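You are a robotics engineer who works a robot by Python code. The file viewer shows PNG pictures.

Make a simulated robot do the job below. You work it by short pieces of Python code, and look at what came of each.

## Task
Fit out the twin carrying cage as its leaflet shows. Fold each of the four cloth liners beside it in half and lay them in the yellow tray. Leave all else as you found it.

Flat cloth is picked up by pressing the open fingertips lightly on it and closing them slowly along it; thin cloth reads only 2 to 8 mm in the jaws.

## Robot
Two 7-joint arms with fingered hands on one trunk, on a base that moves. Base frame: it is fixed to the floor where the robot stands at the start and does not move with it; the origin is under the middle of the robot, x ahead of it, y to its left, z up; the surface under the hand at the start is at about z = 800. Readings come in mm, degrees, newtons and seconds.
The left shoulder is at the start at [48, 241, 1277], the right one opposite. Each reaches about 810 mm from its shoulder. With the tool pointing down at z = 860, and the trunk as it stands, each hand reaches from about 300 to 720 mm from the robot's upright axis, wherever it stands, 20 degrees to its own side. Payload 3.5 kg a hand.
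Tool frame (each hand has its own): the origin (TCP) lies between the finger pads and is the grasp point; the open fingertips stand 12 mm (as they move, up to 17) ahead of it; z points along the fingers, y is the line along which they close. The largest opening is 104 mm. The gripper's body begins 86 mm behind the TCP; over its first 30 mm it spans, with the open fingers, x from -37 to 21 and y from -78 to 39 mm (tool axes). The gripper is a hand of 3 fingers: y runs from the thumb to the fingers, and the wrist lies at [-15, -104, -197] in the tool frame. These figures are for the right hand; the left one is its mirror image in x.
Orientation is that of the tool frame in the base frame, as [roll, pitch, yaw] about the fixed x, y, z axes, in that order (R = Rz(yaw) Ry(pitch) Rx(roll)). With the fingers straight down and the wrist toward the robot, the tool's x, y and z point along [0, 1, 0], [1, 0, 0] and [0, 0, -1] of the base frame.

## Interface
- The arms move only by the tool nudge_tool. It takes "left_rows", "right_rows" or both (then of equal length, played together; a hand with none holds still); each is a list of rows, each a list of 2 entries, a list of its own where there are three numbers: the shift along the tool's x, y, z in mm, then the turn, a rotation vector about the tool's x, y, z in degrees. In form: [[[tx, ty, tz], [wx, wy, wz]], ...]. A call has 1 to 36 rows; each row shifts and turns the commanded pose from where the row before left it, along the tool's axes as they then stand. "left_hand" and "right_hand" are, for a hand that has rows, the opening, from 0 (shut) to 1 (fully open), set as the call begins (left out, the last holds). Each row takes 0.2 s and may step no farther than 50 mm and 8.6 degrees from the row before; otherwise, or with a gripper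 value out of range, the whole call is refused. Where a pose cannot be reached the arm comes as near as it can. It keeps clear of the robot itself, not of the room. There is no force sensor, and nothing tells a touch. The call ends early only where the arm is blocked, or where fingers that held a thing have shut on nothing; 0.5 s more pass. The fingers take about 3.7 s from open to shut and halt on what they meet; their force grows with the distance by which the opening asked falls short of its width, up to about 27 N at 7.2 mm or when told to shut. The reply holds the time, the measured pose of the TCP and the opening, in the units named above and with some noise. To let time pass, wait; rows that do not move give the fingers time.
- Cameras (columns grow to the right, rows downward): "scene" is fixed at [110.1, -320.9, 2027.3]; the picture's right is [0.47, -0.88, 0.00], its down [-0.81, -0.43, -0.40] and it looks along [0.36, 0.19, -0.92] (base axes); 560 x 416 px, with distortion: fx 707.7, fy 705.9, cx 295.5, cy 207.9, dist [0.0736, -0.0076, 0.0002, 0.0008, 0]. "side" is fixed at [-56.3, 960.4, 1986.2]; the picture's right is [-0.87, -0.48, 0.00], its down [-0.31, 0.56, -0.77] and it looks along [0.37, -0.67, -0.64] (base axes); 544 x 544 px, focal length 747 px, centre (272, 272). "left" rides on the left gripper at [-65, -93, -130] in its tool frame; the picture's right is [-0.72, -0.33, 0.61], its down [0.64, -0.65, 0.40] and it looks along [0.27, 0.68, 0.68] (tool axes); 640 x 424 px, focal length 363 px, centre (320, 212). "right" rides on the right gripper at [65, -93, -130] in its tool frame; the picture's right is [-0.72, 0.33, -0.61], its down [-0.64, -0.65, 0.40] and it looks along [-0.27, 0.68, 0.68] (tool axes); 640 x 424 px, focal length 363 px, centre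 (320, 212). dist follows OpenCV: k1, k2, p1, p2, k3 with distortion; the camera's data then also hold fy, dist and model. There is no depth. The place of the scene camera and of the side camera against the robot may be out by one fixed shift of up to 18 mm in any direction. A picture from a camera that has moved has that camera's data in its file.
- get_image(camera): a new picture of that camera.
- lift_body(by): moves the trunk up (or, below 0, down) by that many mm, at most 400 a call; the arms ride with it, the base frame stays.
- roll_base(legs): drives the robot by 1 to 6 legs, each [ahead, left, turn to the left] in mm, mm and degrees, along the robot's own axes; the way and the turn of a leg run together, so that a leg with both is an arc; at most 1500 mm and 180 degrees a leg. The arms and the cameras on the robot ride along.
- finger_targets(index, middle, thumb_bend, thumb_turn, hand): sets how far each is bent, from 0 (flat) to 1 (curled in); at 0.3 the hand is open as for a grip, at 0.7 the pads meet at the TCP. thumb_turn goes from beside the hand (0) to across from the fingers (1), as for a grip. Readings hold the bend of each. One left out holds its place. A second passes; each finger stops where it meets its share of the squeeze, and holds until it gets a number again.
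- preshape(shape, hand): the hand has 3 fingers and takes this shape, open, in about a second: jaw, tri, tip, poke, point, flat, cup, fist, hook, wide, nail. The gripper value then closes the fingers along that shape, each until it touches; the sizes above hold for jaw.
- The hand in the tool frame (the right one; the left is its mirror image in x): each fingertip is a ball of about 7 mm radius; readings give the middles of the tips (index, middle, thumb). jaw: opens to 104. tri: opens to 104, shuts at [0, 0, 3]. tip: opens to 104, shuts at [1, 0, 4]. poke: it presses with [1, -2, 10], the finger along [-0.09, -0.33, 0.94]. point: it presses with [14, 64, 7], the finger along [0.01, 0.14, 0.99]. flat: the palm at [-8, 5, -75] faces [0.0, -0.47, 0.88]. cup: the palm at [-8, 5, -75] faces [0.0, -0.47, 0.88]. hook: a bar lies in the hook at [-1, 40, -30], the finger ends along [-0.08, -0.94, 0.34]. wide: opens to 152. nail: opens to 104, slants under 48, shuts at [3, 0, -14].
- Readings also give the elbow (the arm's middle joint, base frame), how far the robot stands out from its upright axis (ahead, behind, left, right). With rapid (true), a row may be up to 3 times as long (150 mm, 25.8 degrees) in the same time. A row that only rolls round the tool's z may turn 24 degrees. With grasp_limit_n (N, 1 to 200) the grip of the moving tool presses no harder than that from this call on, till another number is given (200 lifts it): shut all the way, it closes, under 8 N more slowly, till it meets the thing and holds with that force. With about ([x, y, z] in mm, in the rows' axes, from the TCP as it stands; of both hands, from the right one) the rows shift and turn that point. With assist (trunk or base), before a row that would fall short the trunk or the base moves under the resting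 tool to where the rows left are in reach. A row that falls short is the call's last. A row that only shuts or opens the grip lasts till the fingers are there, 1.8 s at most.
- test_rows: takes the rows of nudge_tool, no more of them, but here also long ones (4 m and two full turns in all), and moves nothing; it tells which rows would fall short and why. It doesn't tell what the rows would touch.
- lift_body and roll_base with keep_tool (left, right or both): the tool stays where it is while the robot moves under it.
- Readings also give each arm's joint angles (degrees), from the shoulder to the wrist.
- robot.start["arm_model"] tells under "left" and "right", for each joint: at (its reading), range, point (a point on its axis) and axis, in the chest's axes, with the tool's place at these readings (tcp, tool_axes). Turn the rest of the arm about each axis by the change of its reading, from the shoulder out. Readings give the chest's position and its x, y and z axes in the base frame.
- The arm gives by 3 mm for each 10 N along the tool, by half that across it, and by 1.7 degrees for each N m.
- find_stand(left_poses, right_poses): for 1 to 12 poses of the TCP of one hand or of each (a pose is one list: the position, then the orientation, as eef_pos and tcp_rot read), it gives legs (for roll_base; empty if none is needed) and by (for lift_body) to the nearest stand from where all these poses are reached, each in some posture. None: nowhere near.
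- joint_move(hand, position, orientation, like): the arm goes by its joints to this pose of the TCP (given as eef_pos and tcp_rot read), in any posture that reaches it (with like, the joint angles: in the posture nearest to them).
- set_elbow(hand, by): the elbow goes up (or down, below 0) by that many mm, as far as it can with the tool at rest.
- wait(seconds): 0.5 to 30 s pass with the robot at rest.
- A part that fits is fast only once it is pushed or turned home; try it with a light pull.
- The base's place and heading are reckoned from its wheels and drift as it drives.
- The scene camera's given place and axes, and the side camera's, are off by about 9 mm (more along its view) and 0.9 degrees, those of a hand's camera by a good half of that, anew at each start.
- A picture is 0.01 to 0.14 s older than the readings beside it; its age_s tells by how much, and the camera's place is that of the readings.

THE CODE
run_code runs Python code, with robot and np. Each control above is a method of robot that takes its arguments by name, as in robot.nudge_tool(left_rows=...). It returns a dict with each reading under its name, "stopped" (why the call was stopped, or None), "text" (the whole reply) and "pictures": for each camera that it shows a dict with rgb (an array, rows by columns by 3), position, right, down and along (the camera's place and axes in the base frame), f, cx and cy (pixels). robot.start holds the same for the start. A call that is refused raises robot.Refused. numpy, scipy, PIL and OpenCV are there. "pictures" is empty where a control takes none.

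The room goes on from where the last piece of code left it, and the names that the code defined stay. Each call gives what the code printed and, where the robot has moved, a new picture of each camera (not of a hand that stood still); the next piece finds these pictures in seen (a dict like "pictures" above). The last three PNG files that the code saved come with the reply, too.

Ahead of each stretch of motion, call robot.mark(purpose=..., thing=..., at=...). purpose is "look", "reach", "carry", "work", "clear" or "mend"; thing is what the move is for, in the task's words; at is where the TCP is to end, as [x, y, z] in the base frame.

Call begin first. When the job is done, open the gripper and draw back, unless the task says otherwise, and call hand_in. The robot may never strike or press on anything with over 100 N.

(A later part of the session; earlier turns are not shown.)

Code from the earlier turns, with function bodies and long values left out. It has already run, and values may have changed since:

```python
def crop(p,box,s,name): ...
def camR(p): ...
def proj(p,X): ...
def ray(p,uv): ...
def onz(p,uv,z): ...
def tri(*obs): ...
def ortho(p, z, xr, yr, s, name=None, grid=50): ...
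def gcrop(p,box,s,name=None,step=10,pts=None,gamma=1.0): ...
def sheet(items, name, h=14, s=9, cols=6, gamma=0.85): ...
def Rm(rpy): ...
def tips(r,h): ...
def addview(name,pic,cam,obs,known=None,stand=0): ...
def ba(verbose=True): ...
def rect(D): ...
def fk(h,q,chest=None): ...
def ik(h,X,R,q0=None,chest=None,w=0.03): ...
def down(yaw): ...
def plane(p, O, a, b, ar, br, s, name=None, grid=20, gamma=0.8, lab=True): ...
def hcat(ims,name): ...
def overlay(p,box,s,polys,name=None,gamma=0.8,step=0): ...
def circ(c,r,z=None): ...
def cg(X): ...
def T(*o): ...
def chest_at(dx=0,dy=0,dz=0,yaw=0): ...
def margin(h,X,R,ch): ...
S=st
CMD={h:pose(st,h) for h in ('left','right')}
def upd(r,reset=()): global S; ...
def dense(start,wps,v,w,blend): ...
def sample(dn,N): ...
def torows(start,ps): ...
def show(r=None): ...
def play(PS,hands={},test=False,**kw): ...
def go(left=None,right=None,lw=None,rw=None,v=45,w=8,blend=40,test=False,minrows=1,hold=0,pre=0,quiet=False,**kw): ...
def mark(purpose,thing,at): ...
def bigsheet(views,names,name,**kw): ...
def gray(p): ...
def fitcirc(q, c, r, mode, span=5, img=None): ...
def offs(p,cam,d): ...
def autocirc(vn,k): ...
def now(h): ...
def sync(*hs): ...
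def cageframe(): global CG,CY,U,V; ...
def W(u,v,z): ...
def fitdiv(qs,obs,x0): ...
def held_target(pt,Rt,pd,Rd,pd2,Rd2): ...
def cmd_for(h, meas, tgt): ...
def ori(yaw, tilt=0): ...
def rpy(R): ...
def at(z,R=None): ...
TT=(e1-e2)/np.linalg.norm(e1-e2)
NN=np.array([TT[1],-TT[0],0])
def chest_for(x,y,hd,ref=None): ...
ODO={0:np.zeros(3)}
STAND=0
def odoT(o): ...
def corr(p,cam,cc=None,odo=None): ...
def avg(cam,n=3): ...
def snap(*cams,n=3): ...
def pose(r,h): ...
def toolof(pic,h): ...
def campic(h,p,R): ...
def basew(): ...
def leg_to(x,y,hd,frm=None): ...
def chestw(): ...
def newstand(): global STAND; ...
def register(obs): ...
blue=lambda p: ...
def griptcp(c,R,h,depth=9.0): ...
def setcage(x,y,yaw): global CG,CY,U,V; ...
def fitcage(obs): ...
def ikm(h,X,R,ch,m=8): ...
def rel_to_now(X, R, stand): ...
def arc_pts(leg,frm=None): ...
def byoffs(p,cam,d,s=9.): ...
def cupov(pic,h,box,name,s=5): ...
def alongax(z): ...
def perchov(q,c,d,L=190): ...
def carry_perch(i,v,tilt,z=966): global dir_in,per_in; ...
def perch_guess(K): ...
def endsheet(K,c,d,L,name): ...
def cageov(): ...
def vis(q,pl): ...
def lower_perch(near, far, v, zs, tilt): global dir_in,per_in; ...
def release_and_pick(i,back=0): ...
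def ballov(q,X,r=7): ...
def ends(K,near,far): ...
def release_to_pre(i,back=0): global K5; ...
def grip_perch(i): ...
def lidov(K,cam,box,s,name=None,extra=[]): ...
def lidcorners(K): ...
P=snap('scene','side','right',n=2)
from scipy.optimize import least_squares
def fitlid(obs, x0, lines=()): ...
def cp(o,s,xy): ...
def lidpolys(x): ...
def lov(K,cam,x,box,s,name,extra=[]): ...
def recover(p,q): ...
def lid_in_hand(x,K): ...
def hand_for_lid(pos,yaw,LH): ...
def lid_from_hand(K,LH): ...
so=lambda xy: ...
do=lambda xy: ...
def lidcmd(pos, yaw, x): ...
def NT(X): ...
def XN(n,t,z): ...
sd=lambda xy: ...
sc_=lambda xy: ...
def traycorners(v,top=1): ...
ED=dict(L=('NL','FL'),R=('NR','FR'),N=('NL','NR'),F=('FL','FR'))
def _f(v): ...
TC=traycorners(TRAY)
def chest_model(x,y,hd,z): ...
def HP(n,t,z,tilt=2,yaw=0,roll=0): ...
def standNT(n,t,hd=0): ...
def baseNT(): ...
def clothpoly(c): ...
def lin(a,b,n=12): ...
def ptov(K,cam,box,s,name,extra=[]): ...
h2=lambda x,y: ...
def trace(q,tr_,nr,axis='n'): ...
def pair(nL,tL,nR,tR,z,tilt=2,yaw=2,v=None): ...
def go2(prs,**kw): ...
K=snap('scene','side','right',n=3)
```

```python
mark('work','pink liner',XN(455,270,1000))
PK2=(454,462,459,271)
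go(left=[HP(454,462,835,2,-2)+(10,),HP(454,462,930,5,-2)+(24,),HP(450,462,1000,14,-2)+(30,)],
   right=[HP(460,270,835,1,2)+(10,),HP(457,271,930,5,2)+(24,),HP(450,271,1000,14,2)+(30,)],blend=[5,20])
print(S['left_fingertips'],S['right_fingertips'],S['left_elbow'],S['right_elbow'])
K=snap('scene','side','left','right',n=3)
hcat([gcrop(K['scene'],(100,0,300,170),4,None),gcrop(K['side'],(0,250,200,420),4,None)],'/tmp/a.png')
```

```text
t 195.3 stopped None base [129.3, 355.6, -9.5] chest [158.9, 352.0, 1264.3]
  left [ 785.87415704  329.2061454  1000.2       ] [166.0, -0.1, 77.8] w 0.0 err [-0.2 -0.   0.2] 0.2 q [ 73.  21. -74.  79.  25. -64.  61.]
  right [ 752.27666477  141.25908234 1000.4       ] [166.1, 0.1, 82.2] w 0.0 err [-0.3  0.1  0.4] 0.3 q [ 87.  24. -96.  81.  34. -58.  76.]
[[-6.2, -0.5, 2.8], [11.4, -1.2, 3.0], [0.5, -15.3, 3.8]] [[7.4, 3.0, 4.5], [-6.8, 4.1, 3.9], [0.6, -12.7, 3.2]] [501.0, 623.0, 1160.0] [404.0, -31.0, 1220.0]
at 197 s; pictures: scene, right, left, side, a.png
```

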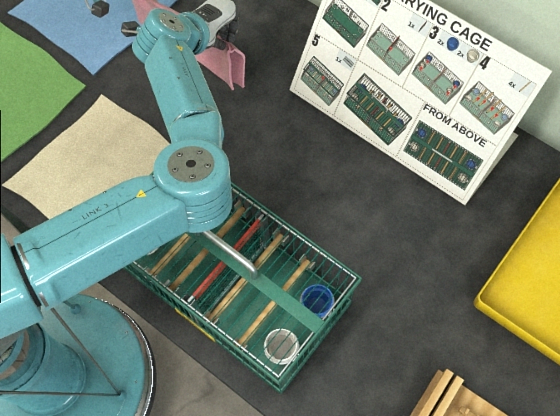

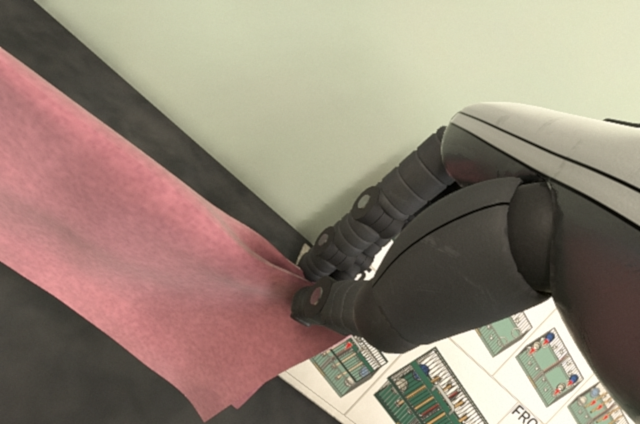

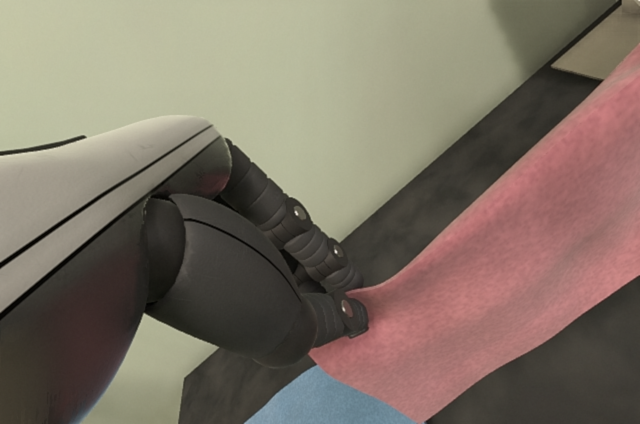

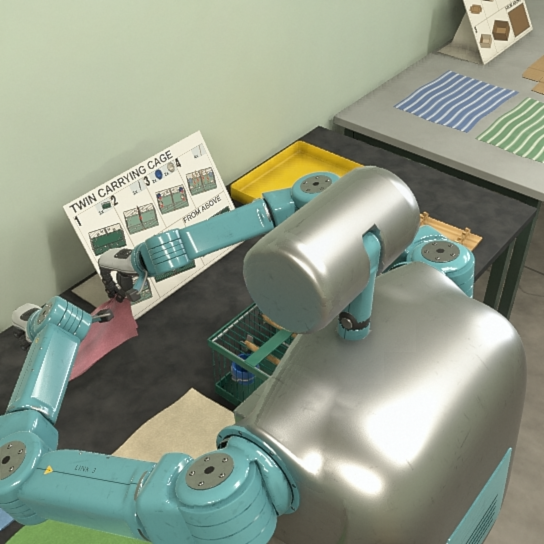

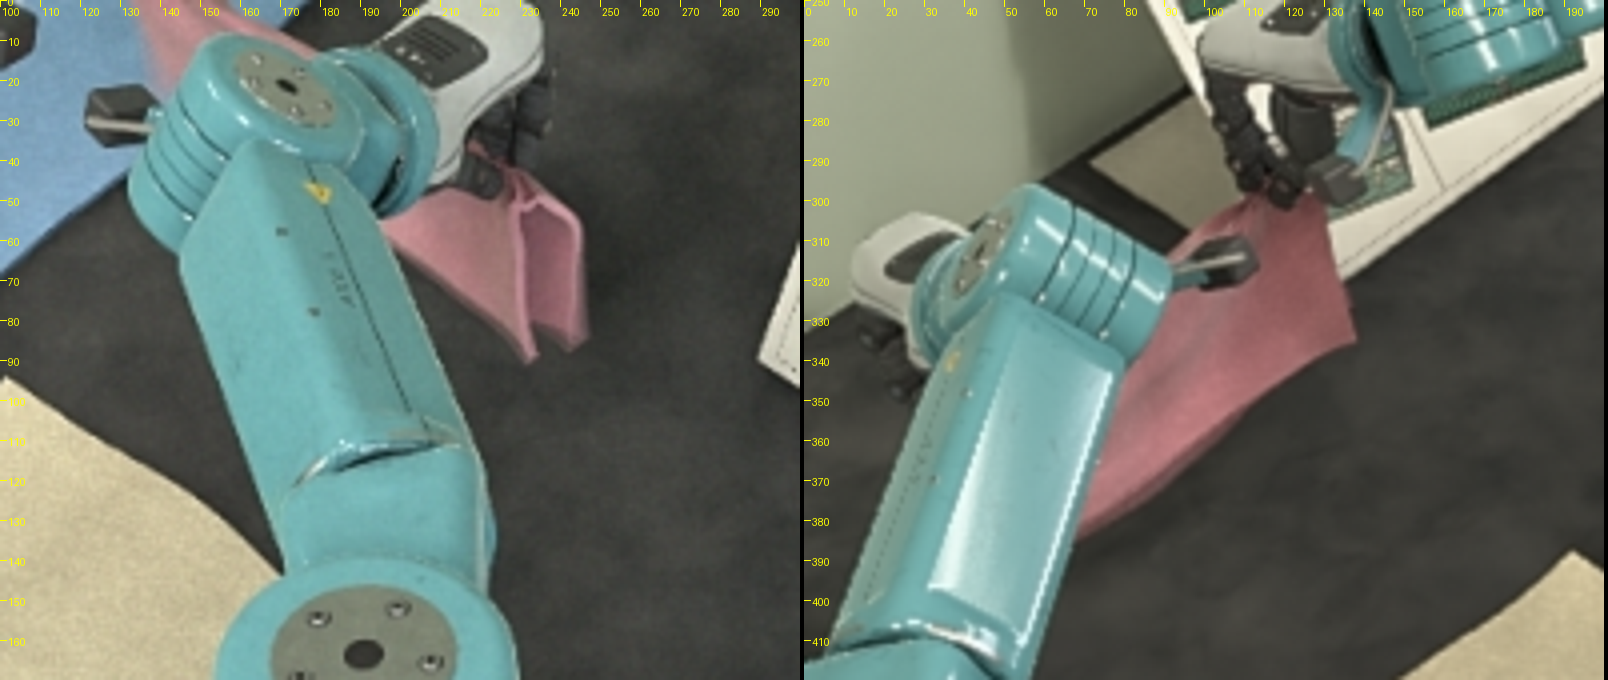

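```python
qs_=corr(K['scene'],'scene'); qd_=corr(K['side'],'side'); qr_=corr(K['right'],'right')
X_,e_=tri((qs_,(232.7,90.3)),(qd_,(138,335.3)),(qr_,(206,422))); print('near half corner',NT(X_).round(1),e_)
X_,e_=tri((qs_,(245,86)),(qr_,(238,408))); print('far half corner',NT(X_).round(1),e_)
STt=standNT(-192,-497)
lg=leg_to(*STt); print(lg)
mark('carry','pink liner',XN(540,-590,830))
upd(robot.roll_base(legs=[lg])); newstand(); sync(); show(); print(baseNT(),S['stopped'])
K=snap('scene','side','left','right',n=3)
trayp=[np.concatenate([lin(TC[a_],TC[b_]) for a_,b_ in (('NL','FL'),('FL','FR'),('FR','NR'),('NR','NL'))])]
ptov(K,'left',(0,0,640,424),2,'/tmp/a.png',trayp); ptov(K,'right',(0,0,640,424),2,'/tmp/b.png',trayp)
```

```text
near half corner [426.7 251.4 883.6] [array([0. , 0.2]), array([-0.1, -0.4]), array([-1.5,  0.3])]
far half corner [444.3 236.8 887.6] [array([-0.6,  1. ]), array([ 2. , -3.7])]
[6.576263460982922, -862.0186979259421, -0.5129385511552123]
t 201.8 stopped None base [-11.4, -508.2, -9.6] chest [20.8, -510.4, 1264.3]
  left [ 646.30187553 -537.77404943  999.6       ] [166.1, -0.1, 77.4] w 0.0 err [ 0.   0.4 -0.5] 0.1 q [ 73.  21. -74.  79.  25. -64.  61.]
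  right [ 611.30470154 -725.51889706 1000.2       ] [166.1, 0.1, 81.8] w 0.0 err [-0.   0.6  0.2] 0.1 q [ 87.  24. -96.  81.  34. -58.  76.]
[-190.80228446 -510.12888449    0.41293855] None
at 203 s; pictures: scene, right, left, side, a.png, b.png
```

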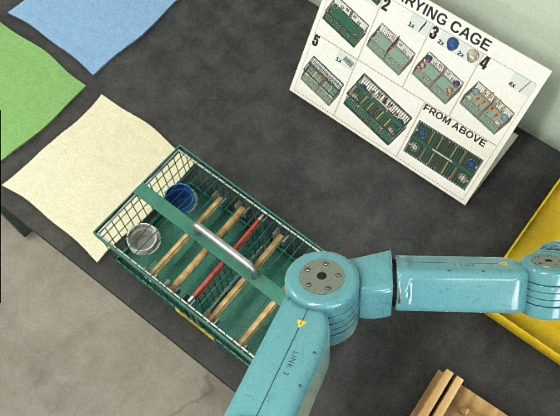

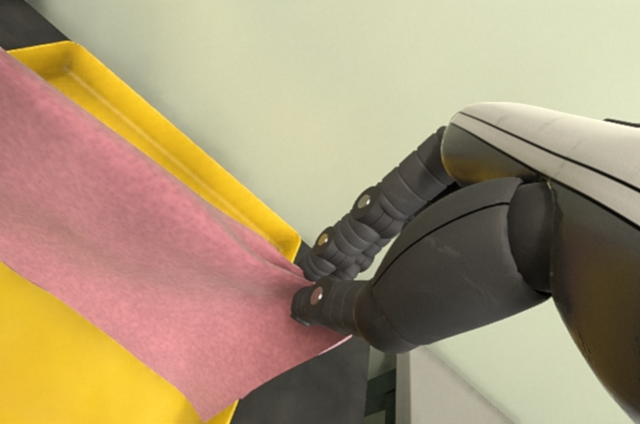

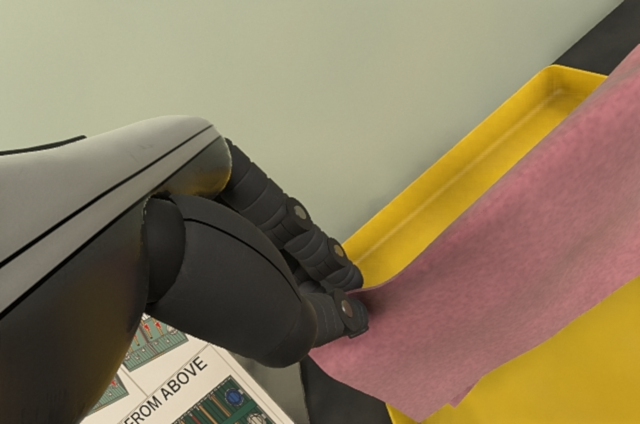

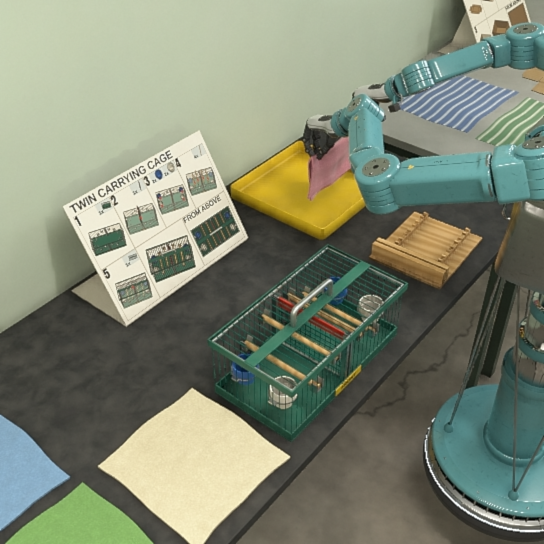

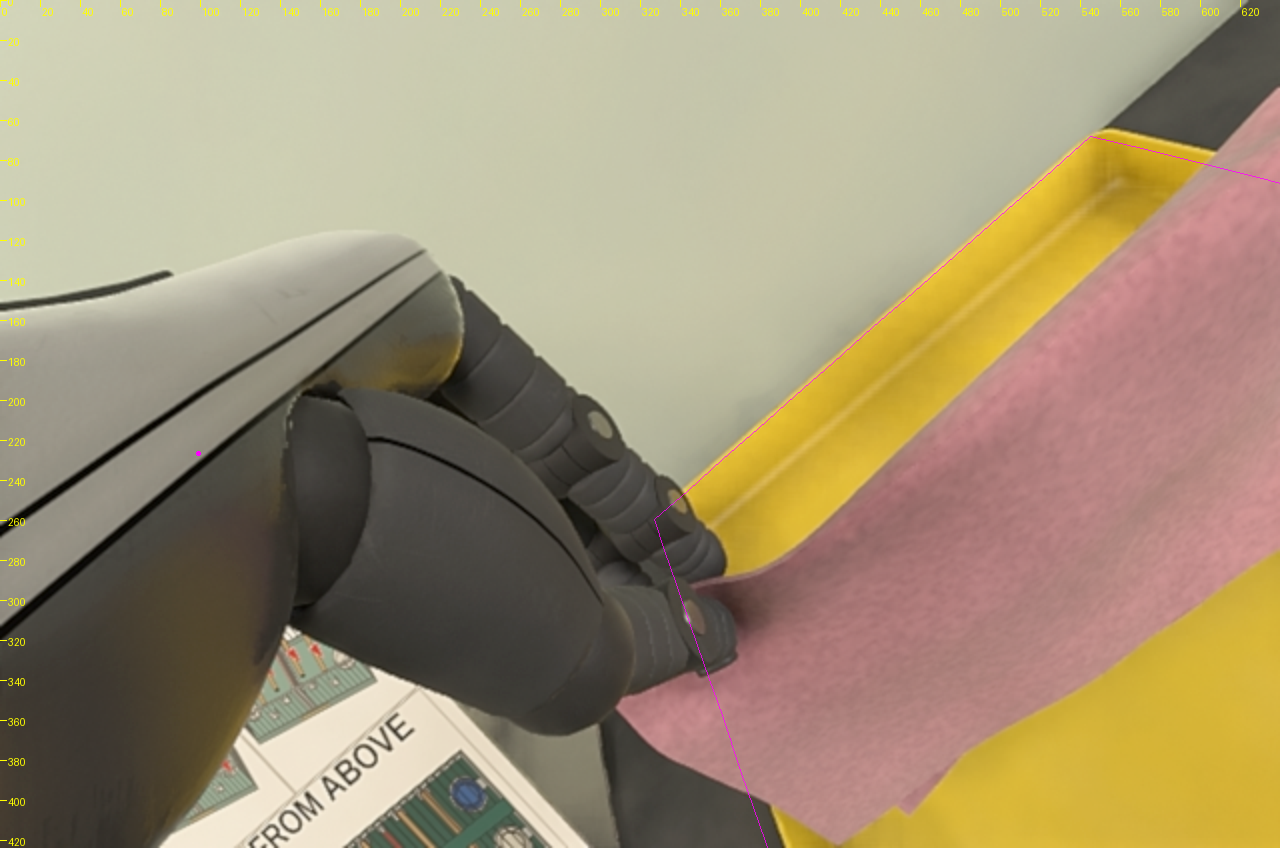

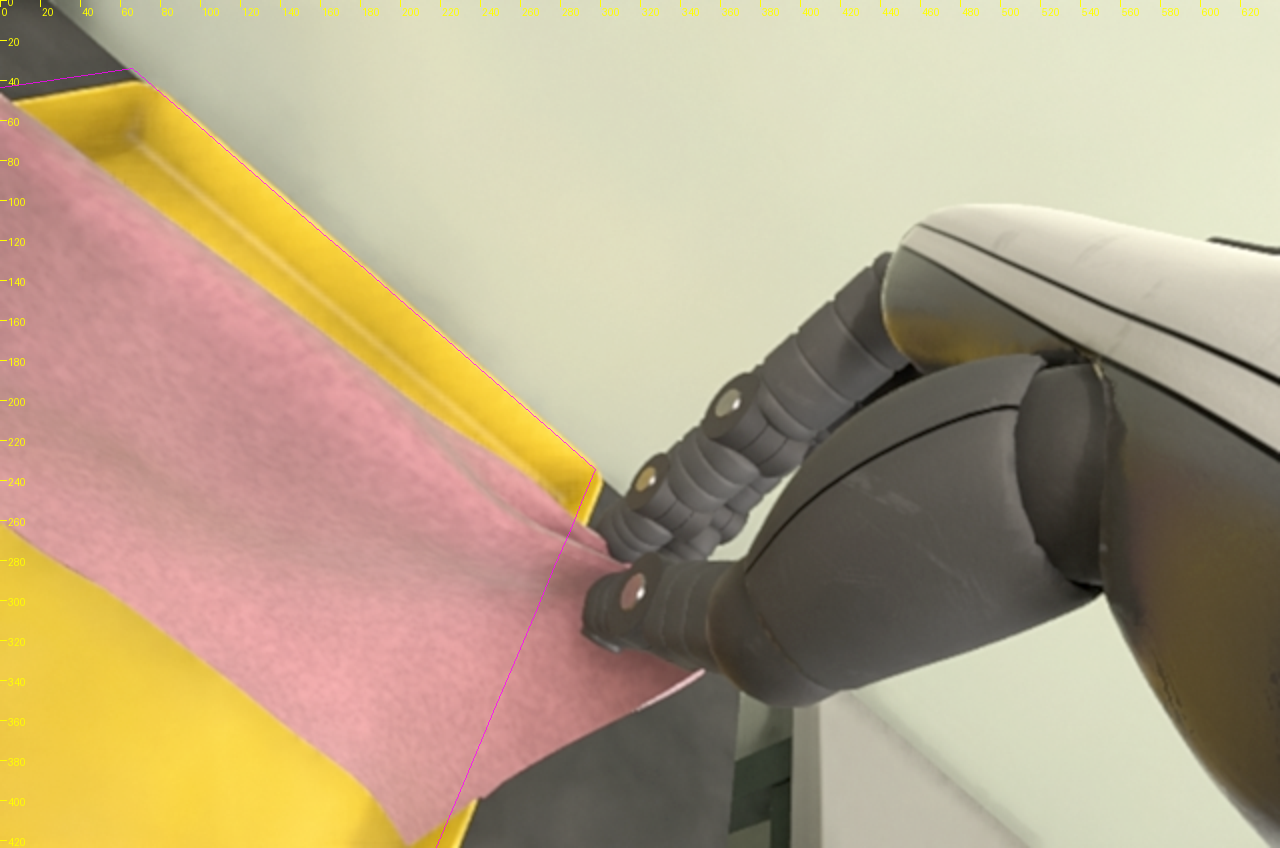

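```python
def regtray(K,L,Rr):
    ob=[(K['left'],'left',e,h2(*uv)) for e,uv in L]+[(K['right'],'right',e,h2(*uv)) for e,uv in Rr]
    def f(o):
        r_=[]
        for p_,c_,e_,uv_ in ob:
            q_=corr(p_,c_,odo=o); A_,B_=TC[ED[e_][0]],TC[ED[e_][1]]; d_=ray(q_,uv_); n_=np.cross(d_,B_-A_); n_/=np.linalg.norm(n_); r_.append(n_@(A_-q_['position']))
        return np.r_[r_,(o[2]-o0[2])/0.5]
    o0=ODO[STAND].copy(); s=least_squares(f,o0); ODO[STAND]=s.x; sync(); print('odo',s.x.round(2),'res',s.fun.round(1),'base',baseNT().round(1))
regtray(K,[('F',(700,483)),('F',(1080,146)),('R',(1130,131)),('R',(1205,151)),('L',(776,808)),('L',(787,845))],
          [('F',(170,102)),('F',(580,458)),('L',(30,100)),('L',(125,84)),('R',(590,517)),('R',(470,810)),('R',(455,845))])
for h in('left','right'): print(h,NT(CMD[h][0]).round(1))
upd(robot.lift_body(by=-115,keep_tool='both')); print(S['text']); sync()
for h in('left','right'): print(h,NT(CMD[h][0]).round(1))
K=snap('side',n=2); gcrop(K['side'],(280,40,544,400),3,'/tmp/a.png',step=20)
```

```text
odo [-0.76 -0.13 -0.07] res [-0.7  0.8 -0.1  1.1 -1.6 -0.6  0.3 -0.4 -0.3 -0.3 -0.4  0.9  1.3  0. ] base [-189.5 -502.7    0.4]
left [ 465.7 -409.1 1000.1]
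right [ 464.3 -599.9 1000.1]
time: 205.1
left_eef_pos: [650.5, -530.0, 1000.4]
left_tcp_rot: [166.0, -0.1, 77.4]
left_width: 0.0
left_shape: jaw
left_bend: [0.71, 0.72, 0.66, 1.0]
left_fingertips: [[-6.2, -0.5, 2.8], [11.4, -1.2, 3.0], [0.5, -15.3, 3.8]]
left_joint angles: [86.7, 24.1, -67.2, 92.6, 34.1, -80.4, 58.2]
left_elbow: [407.0, -233.0, 1090.0]
right_eef_pos: [615.5, -718.1, 1000.5]
right_tcp_rot: [166.1, 0.1, 81.8]
right_width: 0.0
right_shape: jaw
right_bend: [0.69, 0.71, 0.67, 1.0]
right_fingertips: [[7.8, 4.2, 4.2], [-6.8, 4.1, 3.9], [0.6, -12.7, 3.2]]
right_joint angles: [103.0, 29.1, -89.8, 94.3, 45.0, -70.8, 71.5]
right_elbow: [284.0, -924.0, 1159.0]
trunk travel left (down, up): [-243.0, 511.0]
robot x, y, heading: [-11.4, -508.5, -9.6]
stands out: [690.0, 240.0, 410.0, 420.0]
chest position: [53.7, -516.7, 1149.1]
chest axes: [[0.9697, -0.1678, -0.1778], [0.1705, 0.9854, 0.0], [0.1752, -0.0303, 0.9841]]
left [ 466.  -409.  1001.4]
right [ 464.  -600.3 1000.9]
at 206 s; pictures: scene, side, a.png
```

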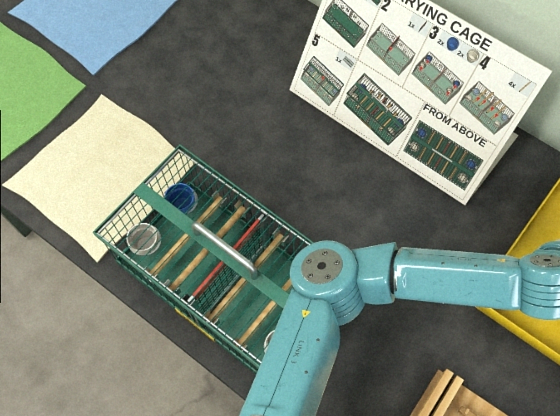

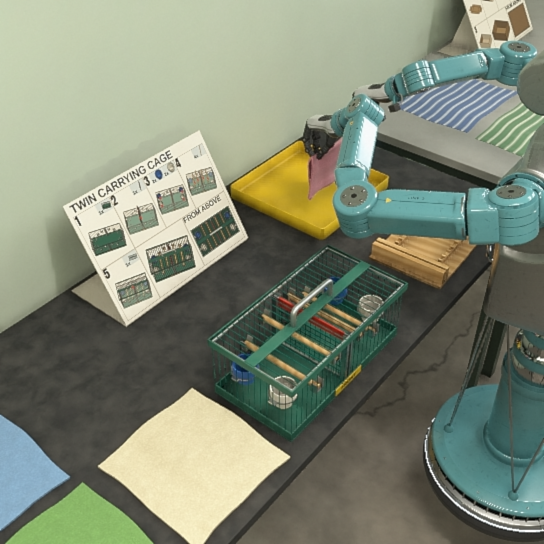

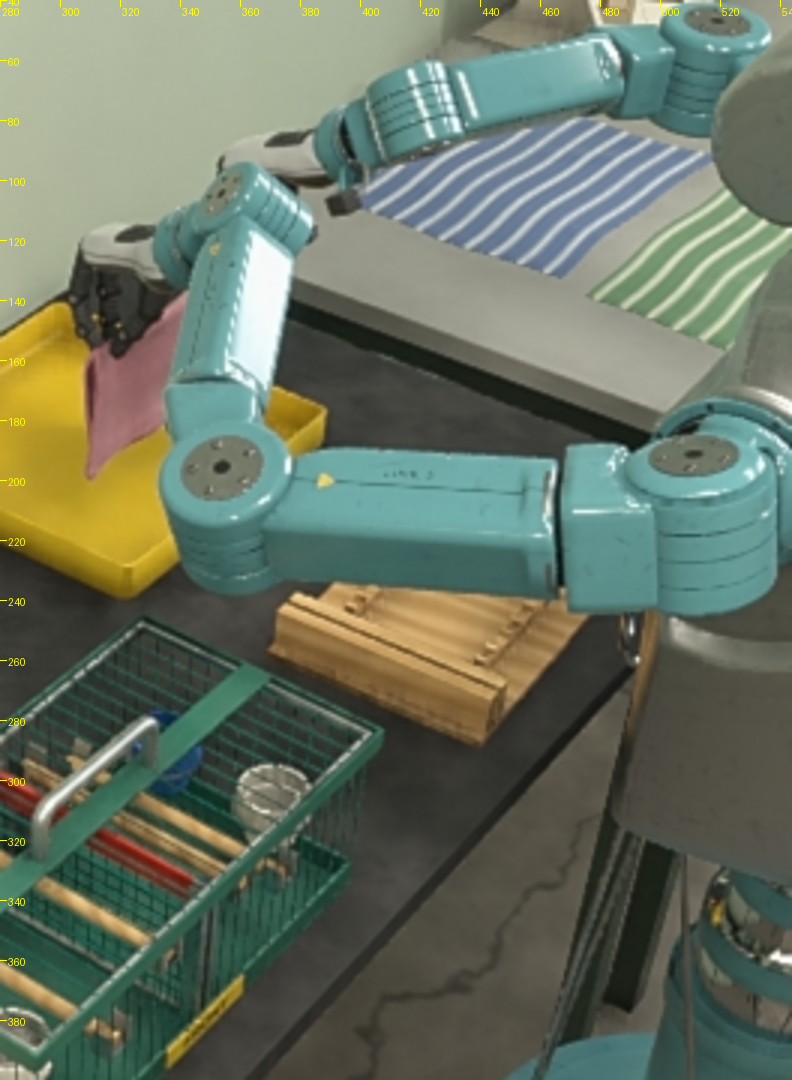

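```python
qd_=corr(K['side'],'side')
def ont(q,uv,t):
    d=ray(q,uv); s=(t-q['position']@TT)/(d@TT); return NT(q['position']+d*s)
for uv_ in ((487,252),(489,261),(484,310),(492,270)): print(uv_,[ont(qd_,uv_,t_).round(0) for t_ in (-503,-440,-380)])
def chest_now():
    Rz,t=odoT(ODO[STAND]); return {'chest position':Rz@np.array(S['chest position'])+t,'chest axes':np.array(S['chest axes'])@Rz.T}
ch_=chest_now()
for n_,z_,tl_ in ((660,930,30),(670,930,30),(670,930,40),(680,930,40),(680,930,48),(690,930,45),(560,830,25),(540,825,25)):
    o_=[]
    for h,t_,yw_ in (('left',-397.5,-2),('right',-588.5,2)):
        X_,R_=HP(n_,t_,z_,tl_,yw_); q_,e_=ik(h,X_,R_,chest=ch_,w=0.01); pts_=fk(h,q_,ch_)[2]
        o_.append('%s err %.0f q4 %.0f elbow %s sw %.0f'%(h,e_,q_[3],NT(pts_[3]).round(0),np.linalg.norm(pts_[5]-pts_[1])))
    print((n_,z_,tl_),o_)
```

```text
(487, 252) [array([   2., -503.,  845.]), array([ -19., -440.,  895.]), array([ -40., -380.,  943.])]
(489, 261) [array([  -7., -503.,  822.]), array([ -29., -440.,  873.]), array([ -49., -380.,  922.])]
(484, 310) [array([ -24., -503.,  667.]), array([ -44., -440.,  725.]), array([ -64., -380.,  780.])]
(492, 270) [array([ -20., -503.,  800.]), array([ -41., -440.,  852.]), array([ -61., -380.,  901.])]
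(660, 930, 30) ['left err 12 q4 11 elbow [ 187. -318. 1093.] sw 583', 'right err 13 q4 11 elbow [ 188. -675. 1093.] sw 583']
(670, 930, 30) ['left err 21 q4 11 elbow [ 188. -316. 1092.] sw 583', 'right err 22 q4 11 elbow [ 188. -677. 1092.] sw 583']
(670, 930, 40) ['left err 12 q4 11 elbow [ 184. -317. 1077.] sw 583', 'right err 13 q4 11 elbow [ 185. -676. 1077.] sw 583']
(680, 930, 40) ['left err 22 q4 11 elbow [ 185. -316. 1077.] sw 583', 'right err 23 q4 11 elbow [ 185. -677. 1077.] sw 583']
(680, 930, 48) ['left err 20 q4 11 elbow [ 181. -316. 1065.] sw 583', 'right err 21 q4 11 elbow [ 182. -677. 1065.] sw 583']
(690, 930, 45) ['left err 29 q4 11 elbow [ 183. -315. 1070.] sw 583', 'right err 30 q4 11 elbow [ 184. -679. 1071.] sw 583']
(560, 830, 25) ['left err 0 q4 59 elbow [ 162. -210. 1012.] sw 533', 'right err 0 q4 58 elbow [ 182. -784. 1052.] sw 535']
(540, 825, 25) ['left err 0 q4 66 elbow [ 155. -194. 1004.] sw 517', 'right err 0 q4 66 elbow [ 177. -800. 1049.] sw 518']
at 206 s; pictures: none, as the robot has not moved
```

```python
K=snap('side',n=4)
hcat([gcrop(K['side'],(450,200,530,340),7,None,step=10,gamma=.7),gcrop(P['side'],(420,240,500,380),7,None,step=10,gamma=.7)],'/tmp/a.png')
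```

```text
at 206 s; pictures: a.png
```

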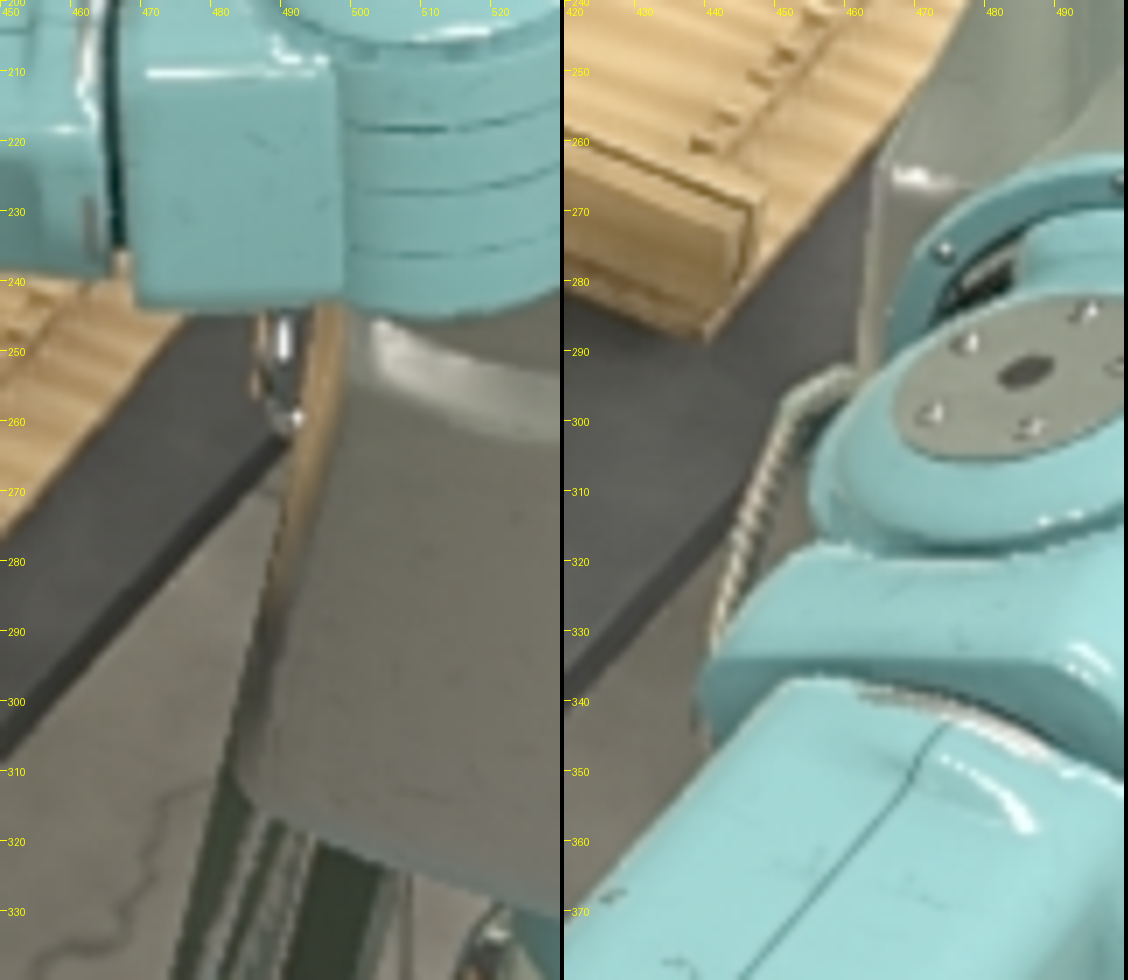

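```python
upd(robot.set_elbow(hand='left',by=65)); sync(); show(); print(NT(np.array(S['left_elbow'])),NT(np.array(S['right_elbow'])))
ch_=chest_now()
def laypath(n0,zf,tc=-493,half=95.5,run=118,tilt0=38,tilt1=24,L=115):
    # n0: TCP at the far end; zf: height of what the liner is laid on
    def pr(n,z,tl,v): return pair(n,tc+half,n,tc-half,z,tl,2,v)
    return [pr(n0-12,zf+L+32,tilt0,36),pr(n0,zf+L+4,tilt0,14),pr(n0-32,zf+L-16,tilt0-3,14),pr(n0-run+22,zf+42,tilt1+3,16),pr(n0-run,zf+22,tilt1,10)]
LP=laypath(652,806)
qq_={h:np.array(S[h+'_joint angles']) for h in('left','right')}
for pr_ in LP:
    o_=[]
    for i_,h in enumerate(('left','right')):
        q_,e_=ik(h,pr_[i_][0],pr_[i_][1],q0=qq_[h],chest=ch_,w=0.01); qq_[h]=q_; pts_=fk(h,q_,ch_)[2]
        o_.append('%s err %.0f q %s elbow %s sw %.0f'%(h,e_,q_.round(0),NT(pts_[3]).round(0),np.linalg.norm(pts_[5]-pts_[1])))
    print(NT(pr_[0][0]).round(0),o_)
go2(LP,blend=[12,8,15,10],test=True)
```

```text
t 207.1 stopped None base [-11.4, -508.5, -9.6] chest [52.9, -516.5, 1150.5]
  left [ 648.55718316 -531.15986693  999.8       ] [166.1, -0.2, 77.5] w 0.0 err [-0.2  0.3 -0.5] 0.1 q [101.  27. -87.  92.  44. -71.  70.]
  right [ 613.71682269 -718.91542419 1000.3       ] [166.1, 0.1, 81.8] w 0.0 err [-0.3 -0.   0.3] 0.1 q [103.  29. -90.  94.  45. -71.  72.]
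[ 176.48926917 -146.63141279 1151.        ] [ 175.59432797 -859.84891053 1160.        ]
[ 640. -398.  953.] ['left err 0 q [ 90.   7. -91.  40.   9. -31.  83.] elbow [ 192. -249. 1092.] sw 565', 'right err 0 q [ 91.   6. -95.  39.  10. -32.  86.] elbow [ 194. -741. 1096.] sw 566']
[ 652. -398.  925.] ['left err 0 q [ 87.  -3. -92.  18.   6. -19.  85.] elbow [ 186. -302. 1079.] sw 582', 'right err 0 q [ 87.  -7. -95.  12.   9. -17.  86.] elbow [ 184. -675. 1079.] sw 583']
[ 620. -398.  905.] ['left err 0 q [ 86.   9. -92.  45.   6. -33.  86.] elbow [ 187. -238. 1072.] sw 559', 'right err 0 q [ 87.   8. -95.  44.   7. -34.  89.] elbow [ 190. -751. 1077.] sw 560']
[ 556. -398.  848.] ['left err 0 q [ 83.  17. -94.  64.  10. -44.  86.] elbow [ 176. -195. 1057.] sw 523', 'right err 0 q [ 84.  16. -97.  63.  11. -45.  89.] elbow [ 182. -794. 1063.] sw 524']
[ 534. -398.  828.] ['left err 0 q [ 82.  19. -95.  68.  12. -47.  86.] elbow [ 172. -186. 1051.] sw 513', 'right err 0 q [ 83.  18. -98.  68.  13. -48.  89.] elbow [ 178. -803. 1057.] sw 514']
19 rows: every row is in reach
left fingertips at the last pose, as now bent (base frame): [[719.0, -536.0, 825.0], [721.0, -518.0, 824.0], [707.0, -527.0, 819.0]]
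right fingertips at the last pose, as now bent (base frame): [[692.0, -712.0, 826.0], [690.0, -726.0, 826.0], [676.0, -716.0, 819.0]]
at 207 s; pictures: scene, side
```

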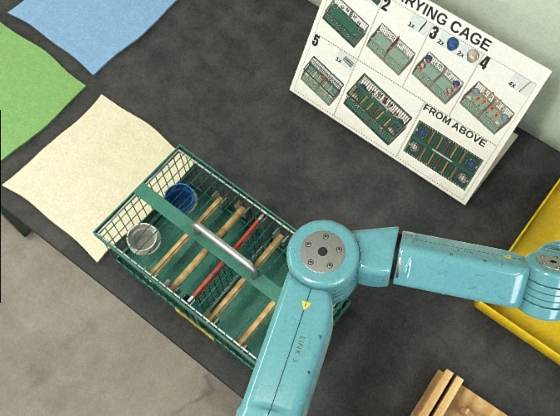

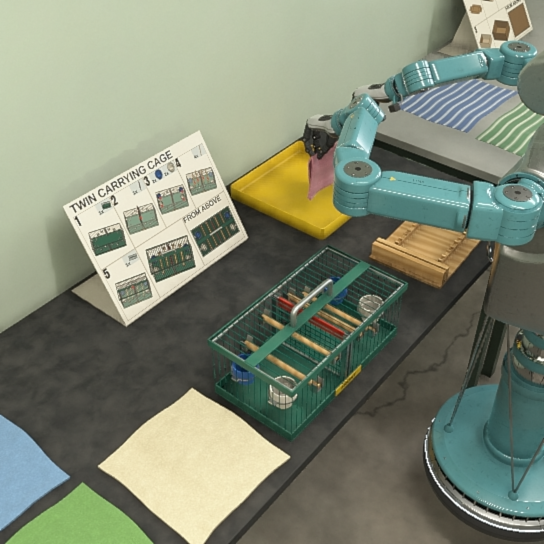

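```python
LP=laypath(648,806)
go2(LP[:2],blend=[12])
print(NT(np.array(S['left_elbow'])))
K=snap('side','left','right',n=3)
gcrop(K['side'],(220,110,400,250),6,'/tmp/a.png',step=10)
```

```text
t 209.6 stopped None base [-11.4, -508.5, -9.6] chest [53.4, -516.6, 1149.0]
  left [ 830.03130595 -551.49217512  923.8       ] [142.1, -0.1, 78.2] w 0.0 err [-0.2  0.2 -1.2] 0.3 q [ 86.   1. -87.  27.   3. -24.  84.]
  right [ 796.49094442 -739.24939641  924.9       ] [141.9, 0.2, 82.2] w 0.0 err [-0.2  0.5 -0.1] 0.3 q [ 87.  -0. -89.  26.   3. -24.  85.]
[ 189.16732413 -280.48307293 1074.        ]
at 210 s; pictures: scene, right, left, side, a.png
```

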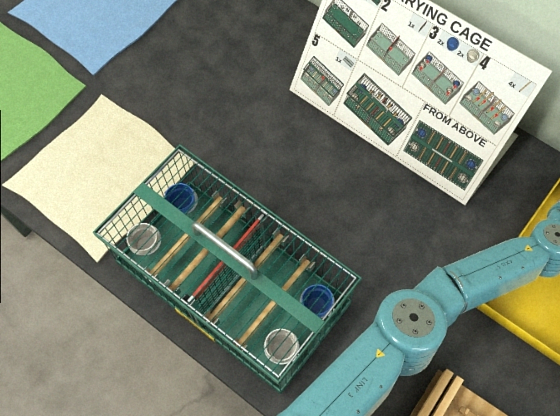

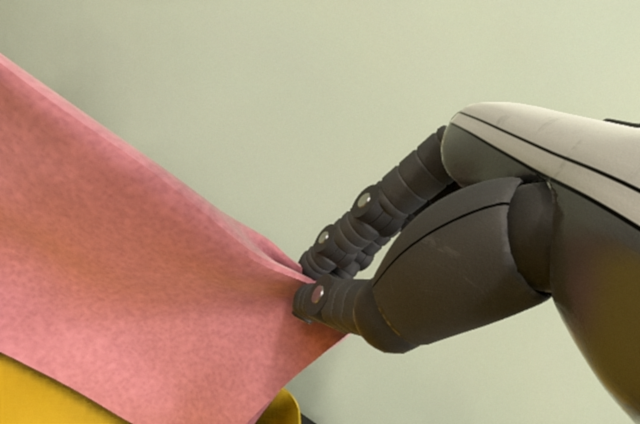

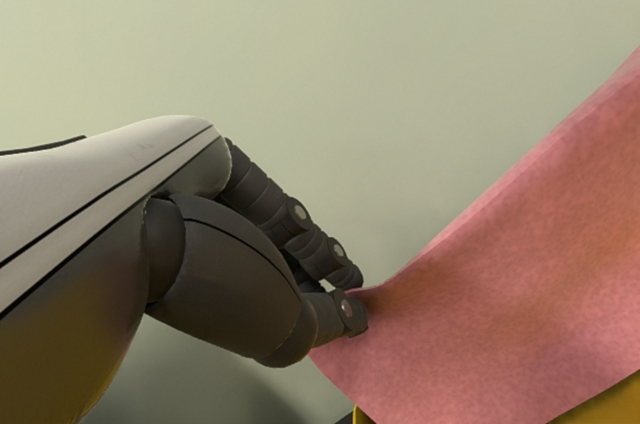

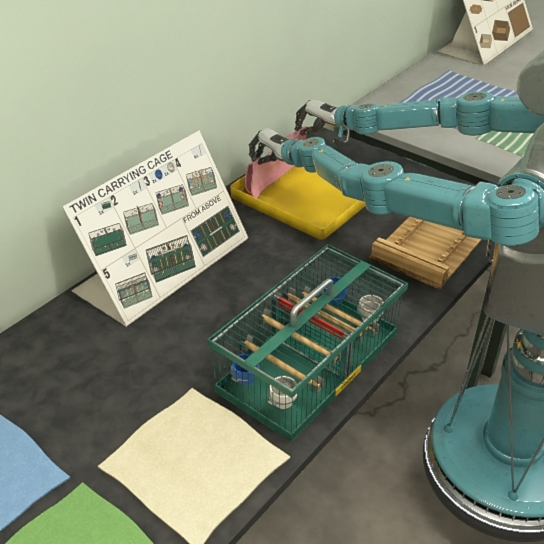

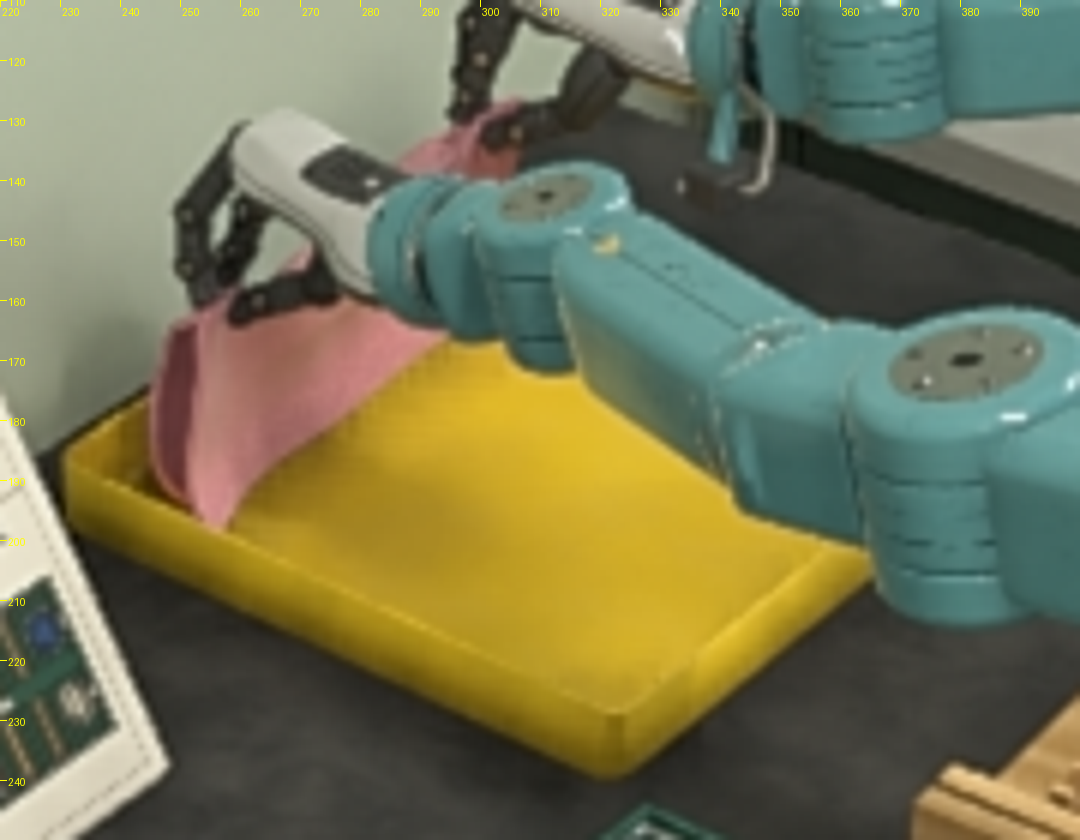

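```python
def laypath(n0,zf,tc=-493,half=95.5,run=122,tilt0=38,tilt1=24,L=115):
    def pr(n,z,tl,v): return pair(n,tc+half,n,tc-half,z,tl,2,v)
    return [pr(n0-12,zf+L+32,tilt0,36),pr(n0,zf+L+5,tilt0,14),pr(n0-28,zf+L-3,tilt0-1,12),pr(n0-65,zf+84,tilt0-5,14),pr(n0-run+18,zf+44,tilt1+2,14),pr(n0-run,zf+22,tilt1,10)]
LP=laypath(648,806)
go2(LP[2:],blend=[12,15,10])
print(NT(np.array(S['left_elbow'])))
K=snap('side','left','right',n=3)
gcrop(K['side'],(220,110,400,250),6,'/tmp/a.png',step=10)
```

```text
t 213.3 stopped None base [-11.4, -508.5, -9.6] chest [53.3, -516.6, 1149.3]
  left [ 709.9591809  -529.63846182  827.2       ] [156.1, -0.1, 78.0] w 0.0 err [-0.1  0.7 -0.8] 0.1 q [ 80.  21. -92.  71.  10. -49.  84.]
  right [ 675.91805176 -717.99504261  828.2       ] [155.8, 0.1, 81.9] w 0.0 err [-0.7  0.3  0.2] 0.2 q [ 81.  19. -94.  71.  10. -50.  86.]
[ 168.95373776 -178.44675133 1042.        ]
at 213 s; pictures: scene, right, left, side, a.png
```

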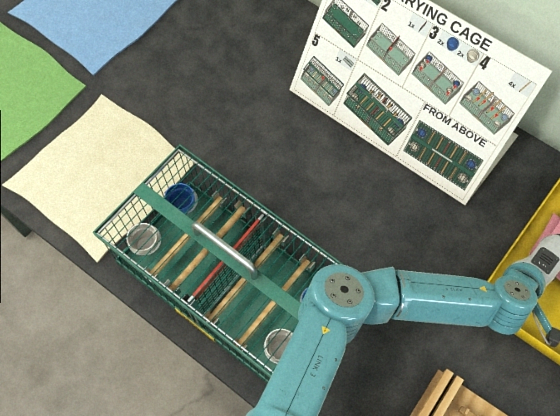

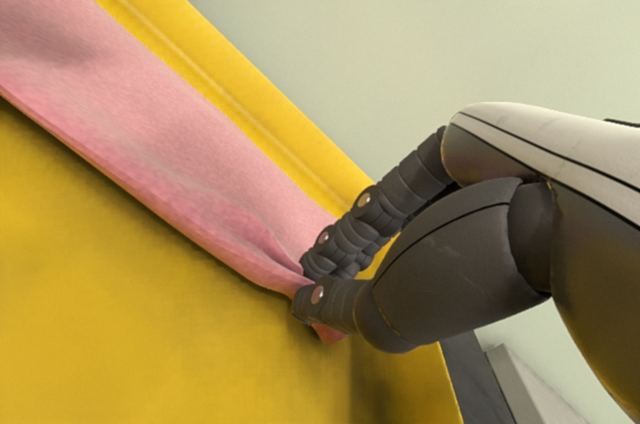

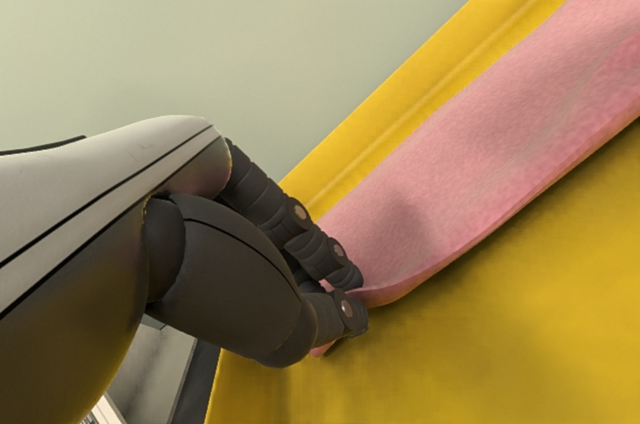

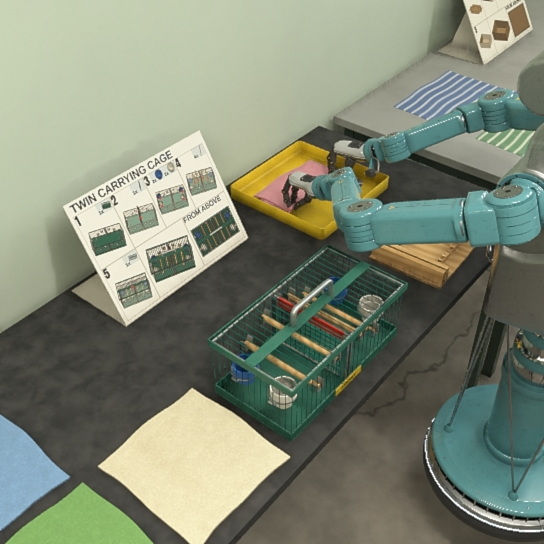

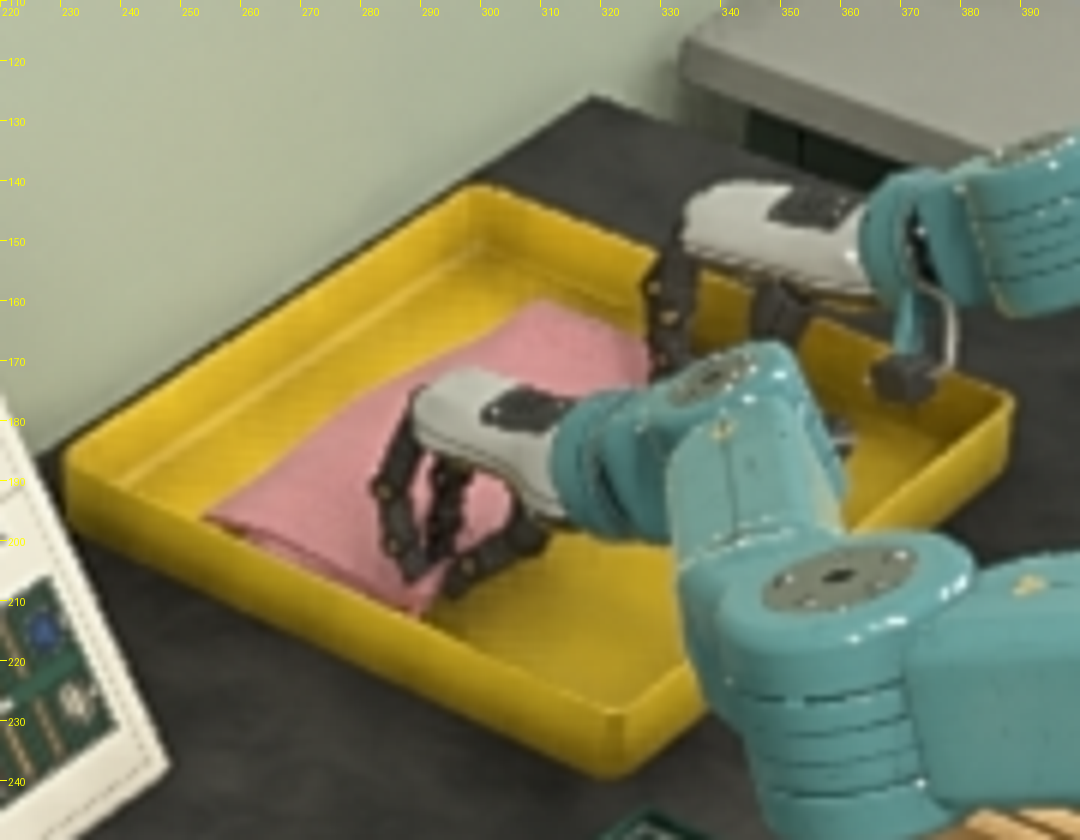

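```python
def prT(n,z,tl,v=None,tc=-493,half=95.5): return pair(n,tc+half,n,tc-half,z,tl,2,v)
mark('clear','pink liner',XN(480,-588,900))
go2([prT(521,833,24,2.2),prT(508,850,22,8),prT(470,915,12,25)],lw=48,rw=48,blend=[3,8])
print(NT(np.array(S['left_elbow'])))
K=snap('side','left','right',n=3)
gcrop(K['side'],(220,110,400,250),6,'/tmp/a.png',step=10)
def trayview(K,z=812,name='/tmp/b.png',cams=('left','right','side')): hcat([plane(corr(K[c_],c_),XN(0,0,z),-TT,-NN,(320,670),(-710,-360),1.7,None,grid=20) for c_ in cams],name)
trayview(K)
```

```text
t 215.7 stopped None base [-11.4, -508.5, -9.6] chest [53.7, -516.7, 1148.5]
  left [ 654.8720263 -519.5679406  914.4      ] [167.9, -0.1, 77.6] w 48.2 err [-0.1  0.9 -0.6] 0.4 q [ 92.  28. -90.  90.  37. -65.  72.]
  right [ 621.03025698 -708.42477698  915.3       ] [168.2, 0.1, 81.9] w 48.6 err [-0.4  0.1  0.3] 0.2 q [ 93.  26. -90.  89.  37. -67.  73.]
[ 172.83407738 -143.21973095 1105.        ]
at 216 s; pictures: scene, right, left, side, a.png, b.png
```

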